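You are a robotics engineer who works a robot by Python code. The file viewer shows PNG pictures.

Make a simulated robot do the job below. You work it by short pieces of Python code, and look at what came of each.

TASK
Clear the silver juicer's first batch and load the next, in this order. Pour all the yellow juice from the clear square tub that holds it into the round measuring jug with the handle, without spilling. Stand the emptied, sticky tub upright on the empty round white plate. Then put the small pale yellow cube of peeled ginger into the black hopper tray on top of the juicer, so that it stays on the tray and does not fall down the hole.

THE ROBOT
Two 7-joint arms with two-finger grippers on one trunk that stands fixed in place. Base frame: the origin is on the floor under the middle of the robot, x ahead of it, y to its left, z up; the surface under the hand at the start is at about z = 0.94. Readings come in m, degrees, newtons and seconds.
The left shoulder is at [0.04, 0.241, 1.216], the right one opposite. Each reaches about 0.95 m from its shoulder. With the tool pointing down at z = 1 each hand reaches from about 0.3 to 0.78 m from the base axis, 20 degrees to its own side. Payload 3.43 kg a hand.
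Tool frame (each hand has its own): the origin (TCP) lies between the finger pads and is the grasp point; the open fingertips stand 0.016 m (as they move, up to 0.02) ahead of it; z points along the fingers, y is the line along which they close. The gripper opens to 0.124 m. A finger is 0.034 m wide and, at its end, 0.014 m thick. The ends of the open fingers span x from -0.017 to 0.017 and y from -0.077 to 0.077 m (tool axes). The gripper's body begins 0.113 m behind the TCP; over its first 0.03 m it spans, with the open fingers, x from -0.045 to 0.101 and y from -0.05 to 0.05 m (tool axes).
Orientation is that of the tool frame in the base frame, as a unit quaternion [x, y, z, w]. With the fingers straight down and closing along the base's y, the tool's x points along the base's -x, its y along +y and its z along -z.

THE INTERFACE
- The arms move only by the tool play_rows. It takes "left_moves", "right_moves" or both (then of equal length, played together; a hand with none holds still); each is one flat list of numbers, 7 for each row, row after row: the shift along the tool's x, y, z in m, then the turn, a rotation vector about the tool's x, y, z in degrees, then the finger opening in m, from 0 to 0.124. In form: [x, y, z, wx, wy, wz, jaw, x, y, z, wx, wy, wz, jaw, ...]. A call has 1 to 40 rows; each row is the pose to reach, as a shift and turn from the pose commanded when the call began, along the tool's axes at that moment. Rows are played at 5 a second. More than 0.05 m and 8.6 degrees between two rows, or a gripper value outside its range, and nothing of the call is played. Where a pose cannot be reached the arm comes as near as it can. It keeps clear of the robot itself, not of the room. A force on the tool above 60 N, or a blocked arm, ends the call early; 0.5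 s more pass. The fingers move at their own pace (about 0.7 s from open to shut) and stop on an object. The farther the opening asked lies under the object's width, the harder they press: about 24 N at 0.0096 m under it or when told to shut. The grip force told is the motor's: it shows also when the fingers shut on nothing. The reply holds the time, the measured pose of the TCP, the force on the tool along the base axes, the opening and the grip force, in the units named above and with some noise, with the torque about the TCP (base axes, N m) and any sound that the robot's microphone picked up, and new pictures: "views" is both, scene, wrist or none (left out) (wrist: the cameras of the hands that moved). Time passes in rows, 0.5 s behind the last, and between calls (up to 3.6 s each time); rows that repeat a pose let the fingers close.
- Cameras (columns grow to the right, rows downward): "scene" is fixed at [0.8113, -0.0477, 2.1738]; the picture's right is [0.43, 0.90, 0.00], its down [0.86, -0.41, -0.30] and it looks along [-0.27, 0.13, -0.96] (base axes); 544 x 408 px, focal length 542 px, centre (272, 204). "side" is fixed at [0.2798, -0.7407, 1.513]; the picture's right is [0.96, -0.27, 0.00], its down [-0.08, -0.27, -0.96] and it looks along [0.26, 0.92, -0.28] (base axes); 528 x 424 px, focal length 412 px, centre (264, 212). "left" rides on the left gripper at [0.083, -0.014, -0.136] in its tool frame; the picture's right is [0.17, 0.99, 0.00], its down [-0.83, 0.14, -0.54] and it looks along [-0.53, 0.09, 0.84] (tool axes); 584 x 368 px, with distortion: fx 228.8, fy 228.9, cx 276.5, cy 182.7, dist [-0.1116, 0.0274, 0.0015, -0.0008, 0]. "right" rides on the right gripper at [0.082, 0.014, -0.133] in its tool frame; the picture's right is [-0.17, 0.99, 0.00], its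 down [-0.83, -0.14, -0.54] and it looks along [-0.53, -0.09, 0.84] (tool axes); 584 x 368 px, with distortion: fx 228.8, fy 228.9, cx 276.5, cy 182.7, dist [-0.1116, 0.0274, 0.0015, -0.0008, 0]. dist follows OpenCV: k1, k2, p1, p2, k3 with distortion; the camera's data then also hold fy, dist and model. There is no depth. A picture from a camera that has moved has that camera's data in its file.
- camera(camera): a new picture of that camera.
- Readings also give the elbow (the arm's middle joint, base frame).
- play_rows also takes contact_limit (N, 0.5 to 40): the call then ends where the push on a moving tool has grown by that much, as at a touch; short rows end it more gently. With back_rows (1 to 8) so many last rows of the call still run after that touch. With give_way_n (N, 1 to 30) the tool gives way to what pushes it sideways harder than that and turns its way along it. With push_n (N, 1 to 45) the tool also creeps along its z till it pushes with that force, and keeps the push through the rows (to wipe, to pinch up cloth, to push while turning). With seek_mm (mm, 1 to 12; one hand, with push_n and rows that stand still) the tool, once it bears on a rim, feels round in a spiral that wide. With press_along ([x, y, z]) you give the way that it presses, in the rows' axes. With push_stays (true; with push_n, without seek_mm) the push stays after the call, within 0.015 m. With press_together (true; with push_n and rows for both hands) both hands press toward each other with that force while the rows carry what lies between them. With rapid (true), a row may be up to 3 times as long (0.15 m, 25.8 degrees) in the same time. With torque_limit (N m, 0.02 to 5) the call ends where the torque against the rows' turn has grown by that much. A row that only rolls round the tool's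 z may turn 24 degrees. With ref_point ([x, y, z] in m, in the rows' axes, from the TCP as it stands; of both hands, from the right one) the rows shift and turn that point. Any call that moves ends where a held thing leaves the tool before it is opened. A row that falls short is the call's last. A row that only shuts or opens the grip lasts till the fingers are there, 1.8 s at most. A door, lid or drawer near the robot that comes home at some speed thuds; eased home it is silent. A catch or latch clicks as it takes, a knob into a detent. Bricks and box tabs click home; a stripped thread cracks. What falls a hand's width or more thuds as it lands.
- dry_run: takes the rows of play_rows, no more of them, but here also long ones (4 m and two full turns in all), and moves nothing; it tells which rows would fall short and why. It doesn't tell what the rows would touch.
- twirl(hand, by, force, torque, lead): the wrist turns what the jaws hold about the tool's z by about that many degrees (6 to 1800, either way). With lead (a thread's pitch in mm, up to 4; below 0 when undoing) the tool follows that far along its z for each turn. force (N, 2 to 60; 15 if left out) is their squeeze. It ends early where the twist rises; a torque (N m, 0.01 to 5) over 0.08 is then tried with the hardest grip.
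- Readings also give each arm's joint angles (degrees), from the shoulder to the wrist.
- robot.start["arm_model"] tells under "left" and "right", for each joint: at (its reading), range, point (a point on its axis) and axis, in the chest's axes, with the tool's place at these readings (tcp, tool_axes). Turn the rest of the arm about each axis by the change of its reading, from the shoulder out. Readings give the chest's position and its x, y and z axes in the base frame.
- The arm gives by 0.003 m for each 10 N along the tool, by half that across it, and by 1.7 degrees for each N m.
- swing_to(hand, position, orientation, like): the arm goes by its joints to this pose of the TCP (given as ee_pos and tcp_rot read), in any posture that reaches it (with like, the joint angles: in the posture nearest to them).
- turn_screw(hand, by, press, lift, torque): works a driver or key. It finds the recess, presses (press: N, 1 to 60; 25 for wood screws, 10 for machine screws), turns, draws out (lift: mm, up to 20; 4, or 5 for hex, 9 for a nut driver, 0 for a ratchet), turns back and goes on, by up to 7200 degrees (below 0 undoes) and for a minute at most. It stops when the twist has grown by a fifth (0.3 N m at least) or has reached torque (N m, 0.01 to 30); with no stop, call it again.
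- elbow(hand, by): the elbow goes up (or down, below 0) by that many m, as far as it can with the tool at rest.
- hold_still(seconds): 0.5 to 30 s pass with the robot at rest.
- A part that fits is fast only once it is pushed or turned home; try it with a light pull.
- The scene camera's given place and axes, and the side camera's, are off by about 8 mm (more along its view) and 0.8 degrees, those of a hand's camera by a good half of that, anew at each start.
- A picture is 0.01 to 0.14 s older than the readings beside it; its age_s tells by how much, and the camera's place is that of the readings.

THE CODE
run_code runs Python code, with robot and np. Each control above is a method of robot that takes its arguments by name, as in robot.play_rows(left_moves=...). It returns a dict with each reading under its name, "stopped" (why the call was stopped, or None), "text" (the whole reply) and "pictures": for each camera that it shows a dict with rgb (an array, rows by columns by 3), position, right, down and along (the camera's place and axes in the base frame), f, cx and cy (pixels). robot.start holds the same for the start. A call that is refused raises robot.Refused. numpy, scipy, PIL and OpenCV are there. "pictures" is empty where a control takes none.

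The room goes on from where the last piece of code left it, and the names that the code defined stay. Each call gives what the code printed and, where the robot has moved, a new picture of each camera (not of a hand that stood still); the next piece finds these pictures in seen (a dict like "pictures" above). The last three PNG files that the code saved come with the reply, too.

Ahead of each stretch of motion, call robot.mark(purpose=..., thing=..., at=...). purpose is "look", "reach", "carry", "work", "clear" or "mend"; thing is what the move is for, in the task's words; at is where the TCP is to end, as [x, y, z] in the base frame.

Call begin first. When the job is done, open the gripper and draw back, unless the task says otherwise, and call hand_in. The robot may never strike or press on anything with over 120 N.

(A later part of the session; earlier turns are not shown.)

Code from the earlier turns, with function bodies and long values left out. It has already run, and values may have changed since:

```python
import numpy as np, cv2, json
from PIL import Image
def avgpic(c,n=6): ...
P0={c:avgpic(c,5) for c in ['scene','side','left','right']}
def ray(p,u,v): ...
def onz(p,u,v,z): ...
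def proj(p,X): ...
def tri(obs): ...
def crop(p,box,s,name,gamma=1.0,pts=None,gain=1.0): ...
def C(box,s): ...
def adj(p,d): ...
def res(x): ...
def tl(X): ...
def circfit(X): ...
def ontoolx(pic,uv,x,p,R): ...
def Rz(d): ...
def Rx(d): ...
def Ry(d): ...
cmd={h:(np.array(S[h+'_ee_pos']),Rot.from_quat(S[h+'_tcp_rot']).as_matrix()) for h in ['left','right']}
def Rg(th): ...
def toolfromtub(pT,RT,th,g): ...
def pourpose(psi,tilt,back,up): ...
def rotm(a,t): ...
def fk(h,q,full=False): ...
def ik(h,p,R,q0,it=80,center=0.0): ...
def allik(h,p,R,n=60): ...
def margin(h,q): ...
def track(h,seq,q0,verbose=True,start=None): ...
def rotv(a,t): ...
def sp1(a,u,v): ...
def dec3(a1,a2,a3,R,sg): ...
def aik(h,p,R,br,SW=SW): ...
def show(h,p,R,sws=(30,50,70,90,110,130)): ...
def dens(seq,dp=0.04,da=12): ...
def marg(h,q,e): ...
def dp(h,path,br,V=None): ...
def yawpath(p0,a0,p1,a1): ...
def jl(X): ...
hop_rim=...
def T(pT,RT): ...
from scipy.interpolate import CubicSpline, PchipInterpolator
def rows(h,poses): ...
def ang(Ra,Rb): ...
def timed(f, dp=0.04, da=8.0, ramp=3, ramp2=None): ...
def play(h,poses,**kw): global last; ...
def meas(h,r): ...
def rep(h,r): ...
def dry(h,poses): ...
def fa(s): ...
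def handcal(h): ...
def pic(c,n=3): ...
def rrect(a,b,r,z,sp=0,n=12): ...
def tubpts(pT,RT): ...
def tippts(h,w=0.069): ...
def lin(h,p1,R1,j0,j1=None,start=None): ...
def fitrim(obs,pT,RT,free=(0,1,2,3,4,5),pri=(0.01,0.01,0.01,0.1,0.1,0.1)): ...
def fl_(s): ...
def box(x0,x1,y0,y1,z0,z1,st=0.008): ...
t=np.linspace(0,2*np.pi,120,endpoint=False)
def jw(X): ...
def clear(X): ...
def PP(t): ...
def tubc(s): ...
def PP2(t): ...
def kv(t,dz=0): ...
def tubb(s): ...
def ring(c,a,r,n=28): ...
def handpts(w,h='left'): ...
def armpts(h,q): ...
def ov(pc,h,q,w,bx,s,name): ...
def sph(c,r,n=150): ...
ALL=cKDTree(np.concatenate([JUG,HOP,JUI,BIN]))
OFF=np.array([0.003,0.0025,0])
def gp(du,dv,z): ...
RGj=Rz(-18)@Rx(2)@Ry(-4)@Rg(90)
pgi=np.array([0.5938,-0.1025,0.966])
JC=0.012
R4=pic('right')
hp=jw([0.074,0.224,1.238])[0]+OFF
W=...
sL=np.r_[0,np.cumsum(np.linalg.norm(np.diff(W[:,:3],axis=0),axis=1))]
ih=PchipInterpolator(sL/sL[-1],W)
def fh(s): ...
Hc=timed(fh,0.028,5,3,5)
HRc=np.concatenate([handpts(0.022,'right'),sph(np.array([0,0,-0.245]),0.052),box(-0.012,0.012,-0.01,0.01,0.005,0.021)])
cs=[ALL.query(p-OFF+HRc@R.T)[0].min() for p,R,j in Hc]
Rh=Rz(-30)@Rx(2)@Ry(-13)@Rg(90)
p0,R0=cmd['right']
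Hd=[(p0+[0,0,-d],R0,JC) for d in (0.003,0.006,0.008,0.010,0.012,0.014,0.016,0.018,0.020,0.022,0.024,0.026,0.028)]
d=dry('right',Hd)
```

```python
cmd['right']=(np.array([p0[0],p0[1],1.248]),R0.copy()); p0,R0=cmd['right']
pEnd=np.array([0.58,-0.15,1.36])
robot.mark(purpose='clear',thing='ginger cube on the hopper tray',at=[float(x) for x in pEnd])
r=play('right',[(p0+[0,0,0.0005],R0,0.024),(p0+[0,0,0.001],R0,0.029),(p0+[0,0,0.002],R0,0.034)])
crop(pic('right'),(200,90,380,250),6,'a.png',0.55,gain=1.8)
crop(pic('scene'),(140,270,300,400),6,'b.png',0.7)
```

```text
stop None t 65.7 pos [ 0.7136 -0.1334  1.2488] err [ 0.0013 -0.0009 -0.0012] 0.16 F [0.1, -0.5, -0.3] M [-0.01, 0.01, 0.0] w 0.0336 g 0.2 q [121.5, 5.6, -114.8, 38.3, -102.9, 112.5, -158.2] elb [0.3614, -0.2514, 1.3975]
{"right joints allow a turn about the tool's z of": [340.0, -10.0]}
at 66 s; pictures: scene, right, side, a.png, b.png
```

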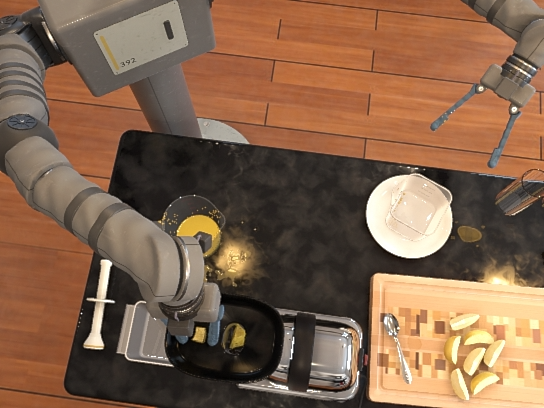

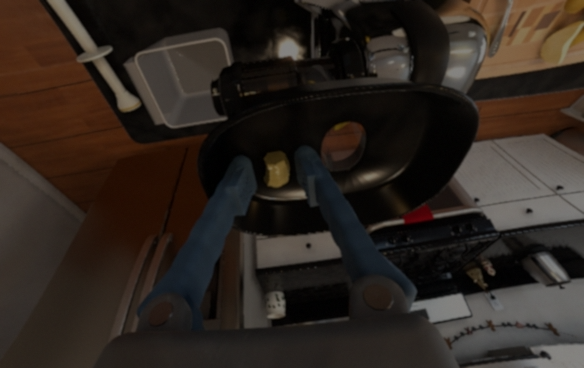

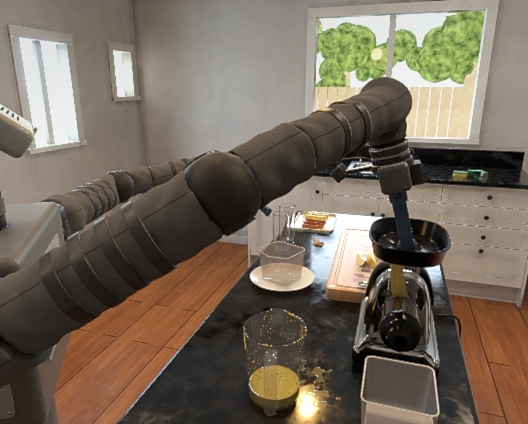

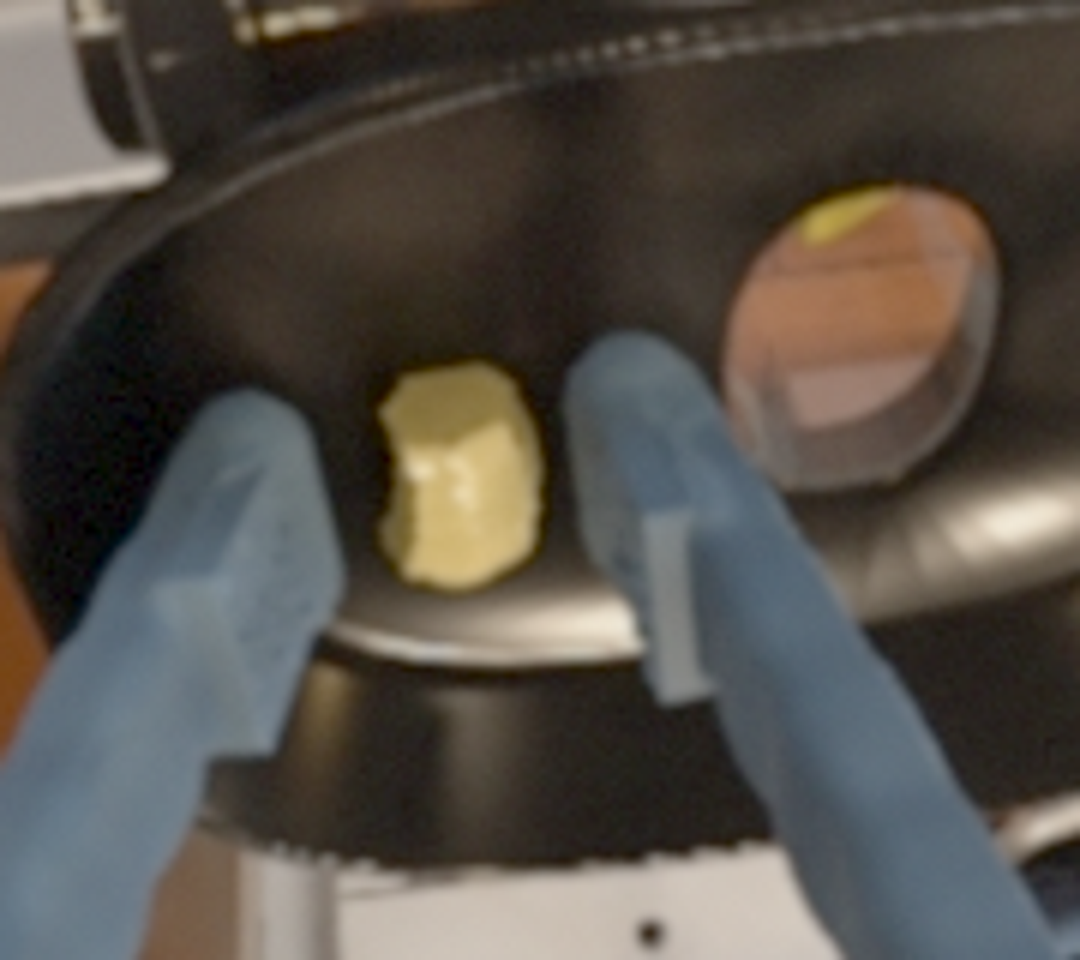

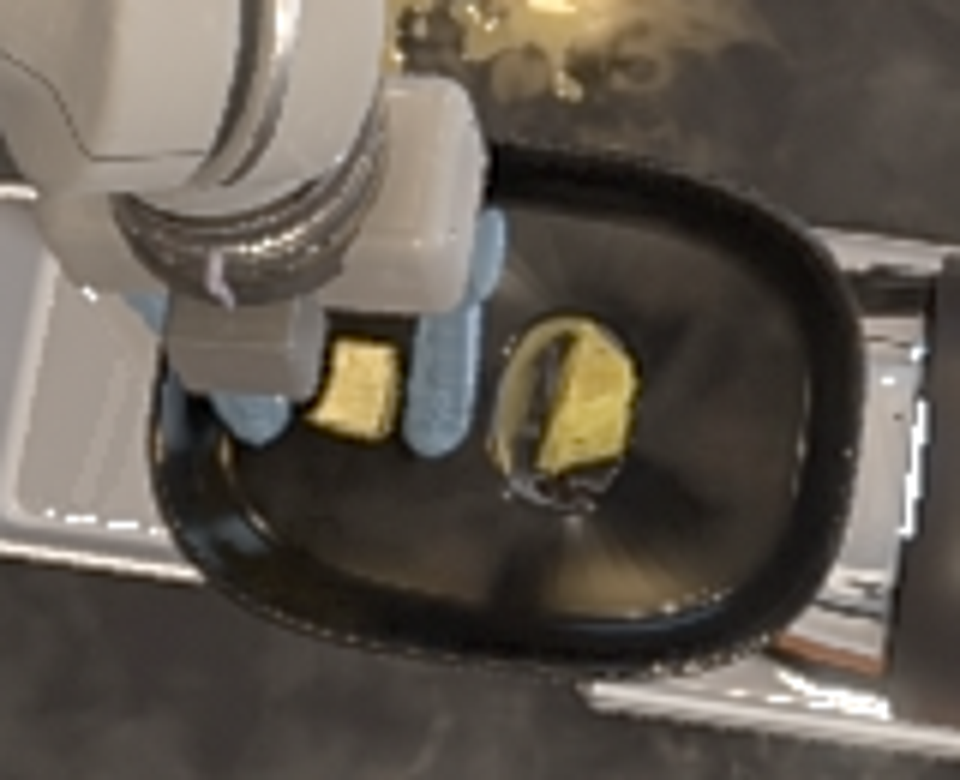

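```python
p0,R0=cmd['right']
ie=PchipInterpolator([0,0.33,1],np.array([p0,p0+[-0.023,0.013,0.06],pEnd]))
Ex=timed(lambda s:(ie(s),R0,0.034+0.09*np.clip((s-0.33)/0.55,0,1)),0.03,5,3,3)
d=dry('right',Ex); print(len(Ex),d)
if d.startswith('every'):
    r=play('right',Ex)
    S12=pic('scene',5)
    crop(S12,(110,170,300,400),5,'a.png',0.7)
    crop(pic('side'),(220,200,470,424),4,'b.png',0.8)
    Image.fromarray(np.clip(np.abs(S12['f32']-P0['scene']['f32'])*3,0,255).astype(np.uint8)).resize((1088,816)).save('c.png')
```

```text
10 every row is in reach
stop None t 68.2 pos [ 0.5799 -0.1498  1.3597] err [-0.0001  0.0002 -0.0003] 0.09 F [-0.2, -0.2, -0.9] M [0.02, -0.05, -0.01] w 0.124 g 0.0 q [140.4, 18.4, -113.3, 65.4, -101.0, 122.3, -151.2] elb [0.2786, -0.3264, 1.4823]
{"right joints allow a turn about the tool's z of": [350.0, -20.0]}
at 68 s; pictures: scene, right, side, a.png, b.png, c.png
```

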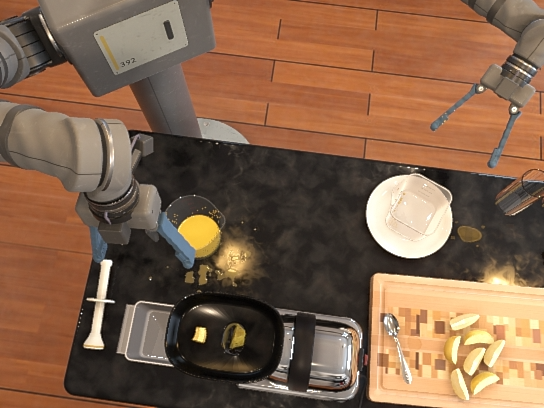

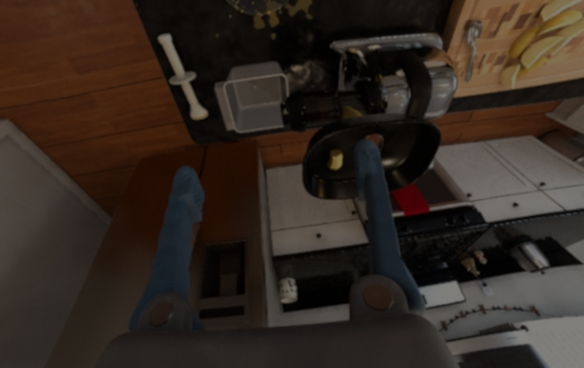

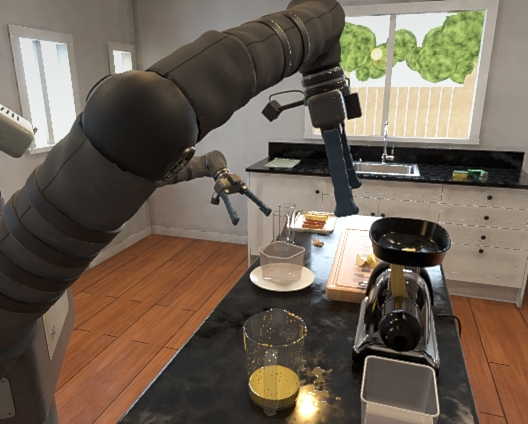

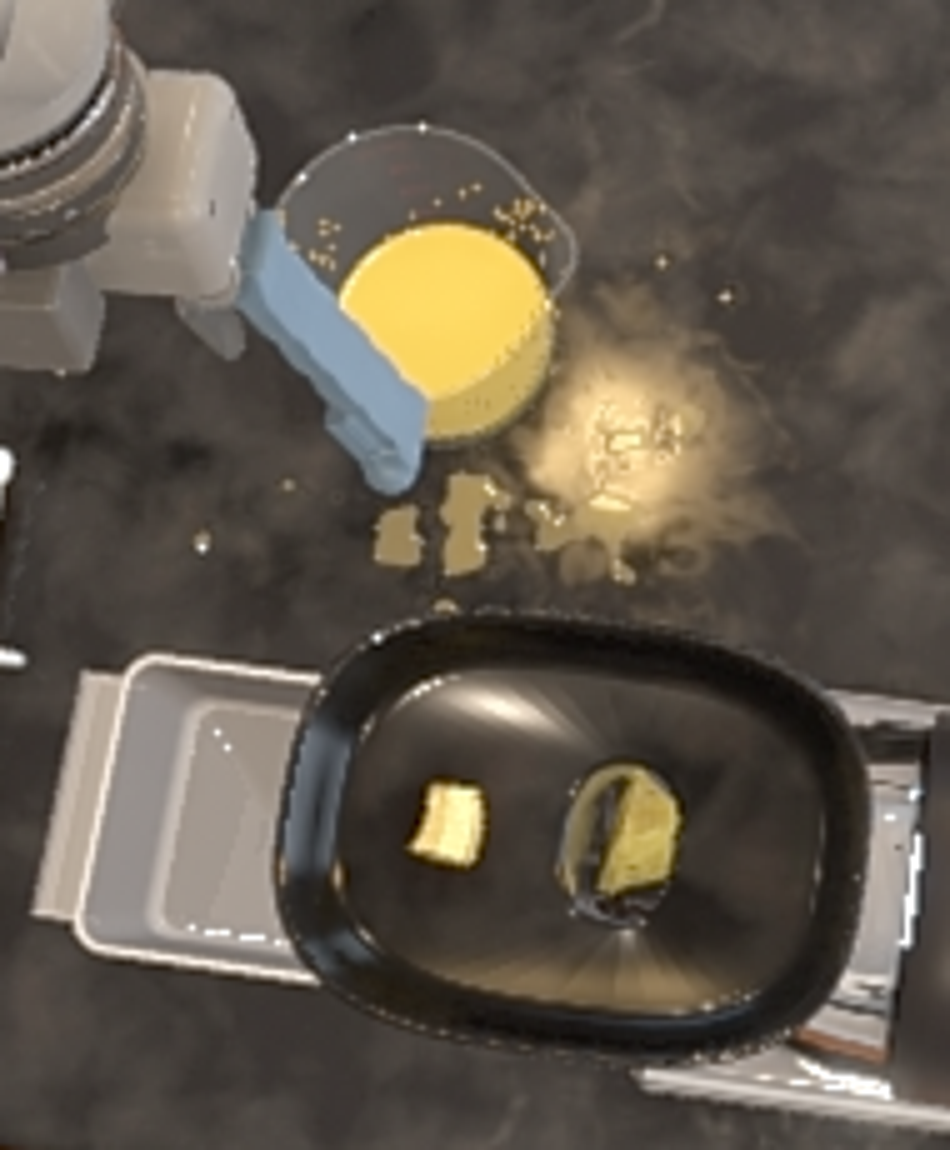

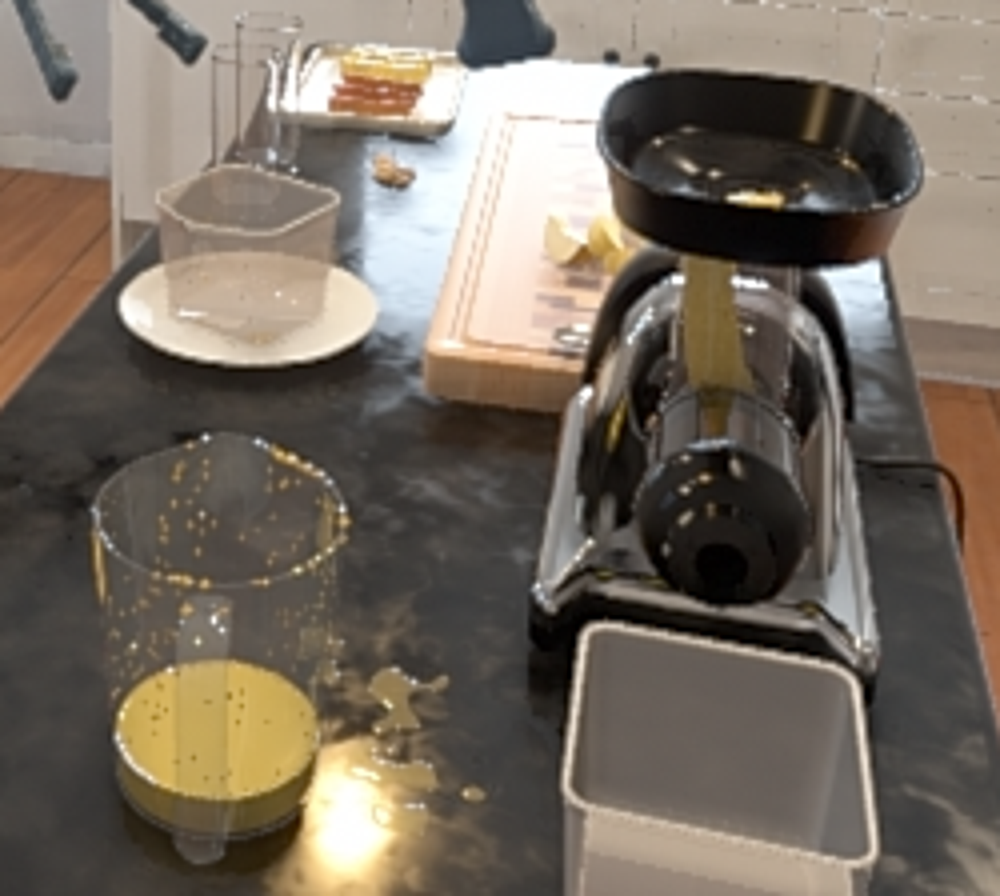

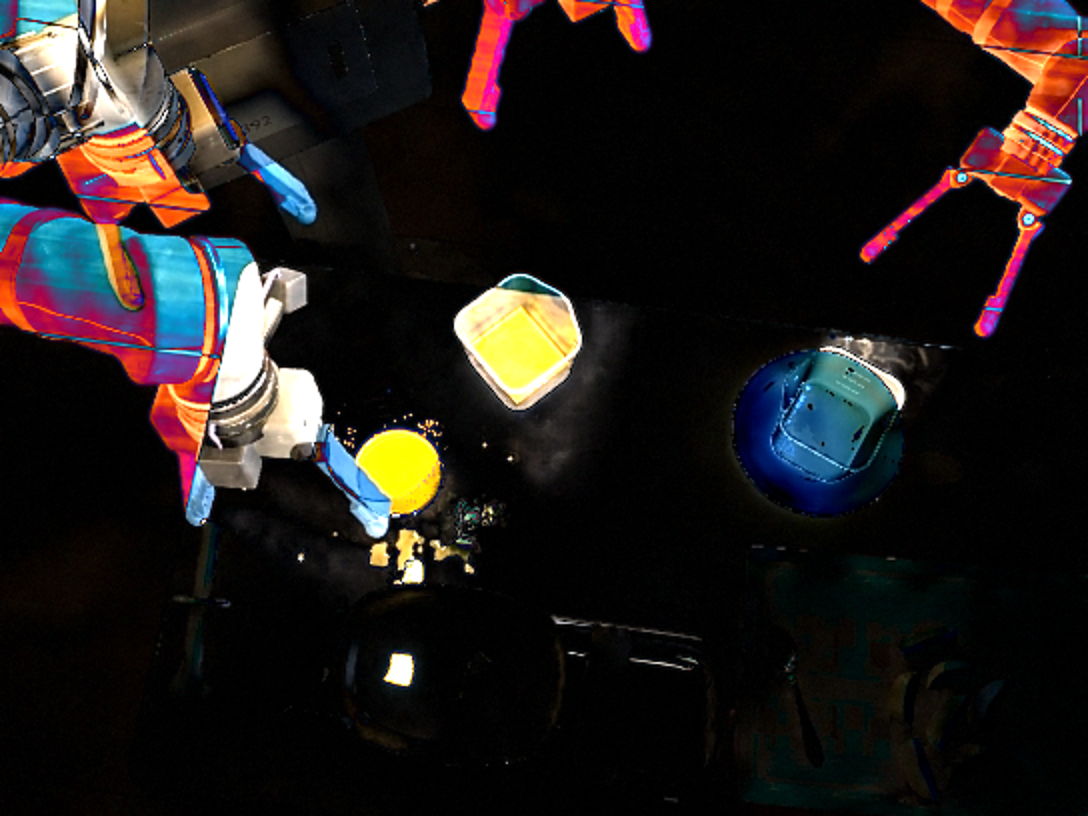

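Request:
hand_in()

```text
Handed in.
```

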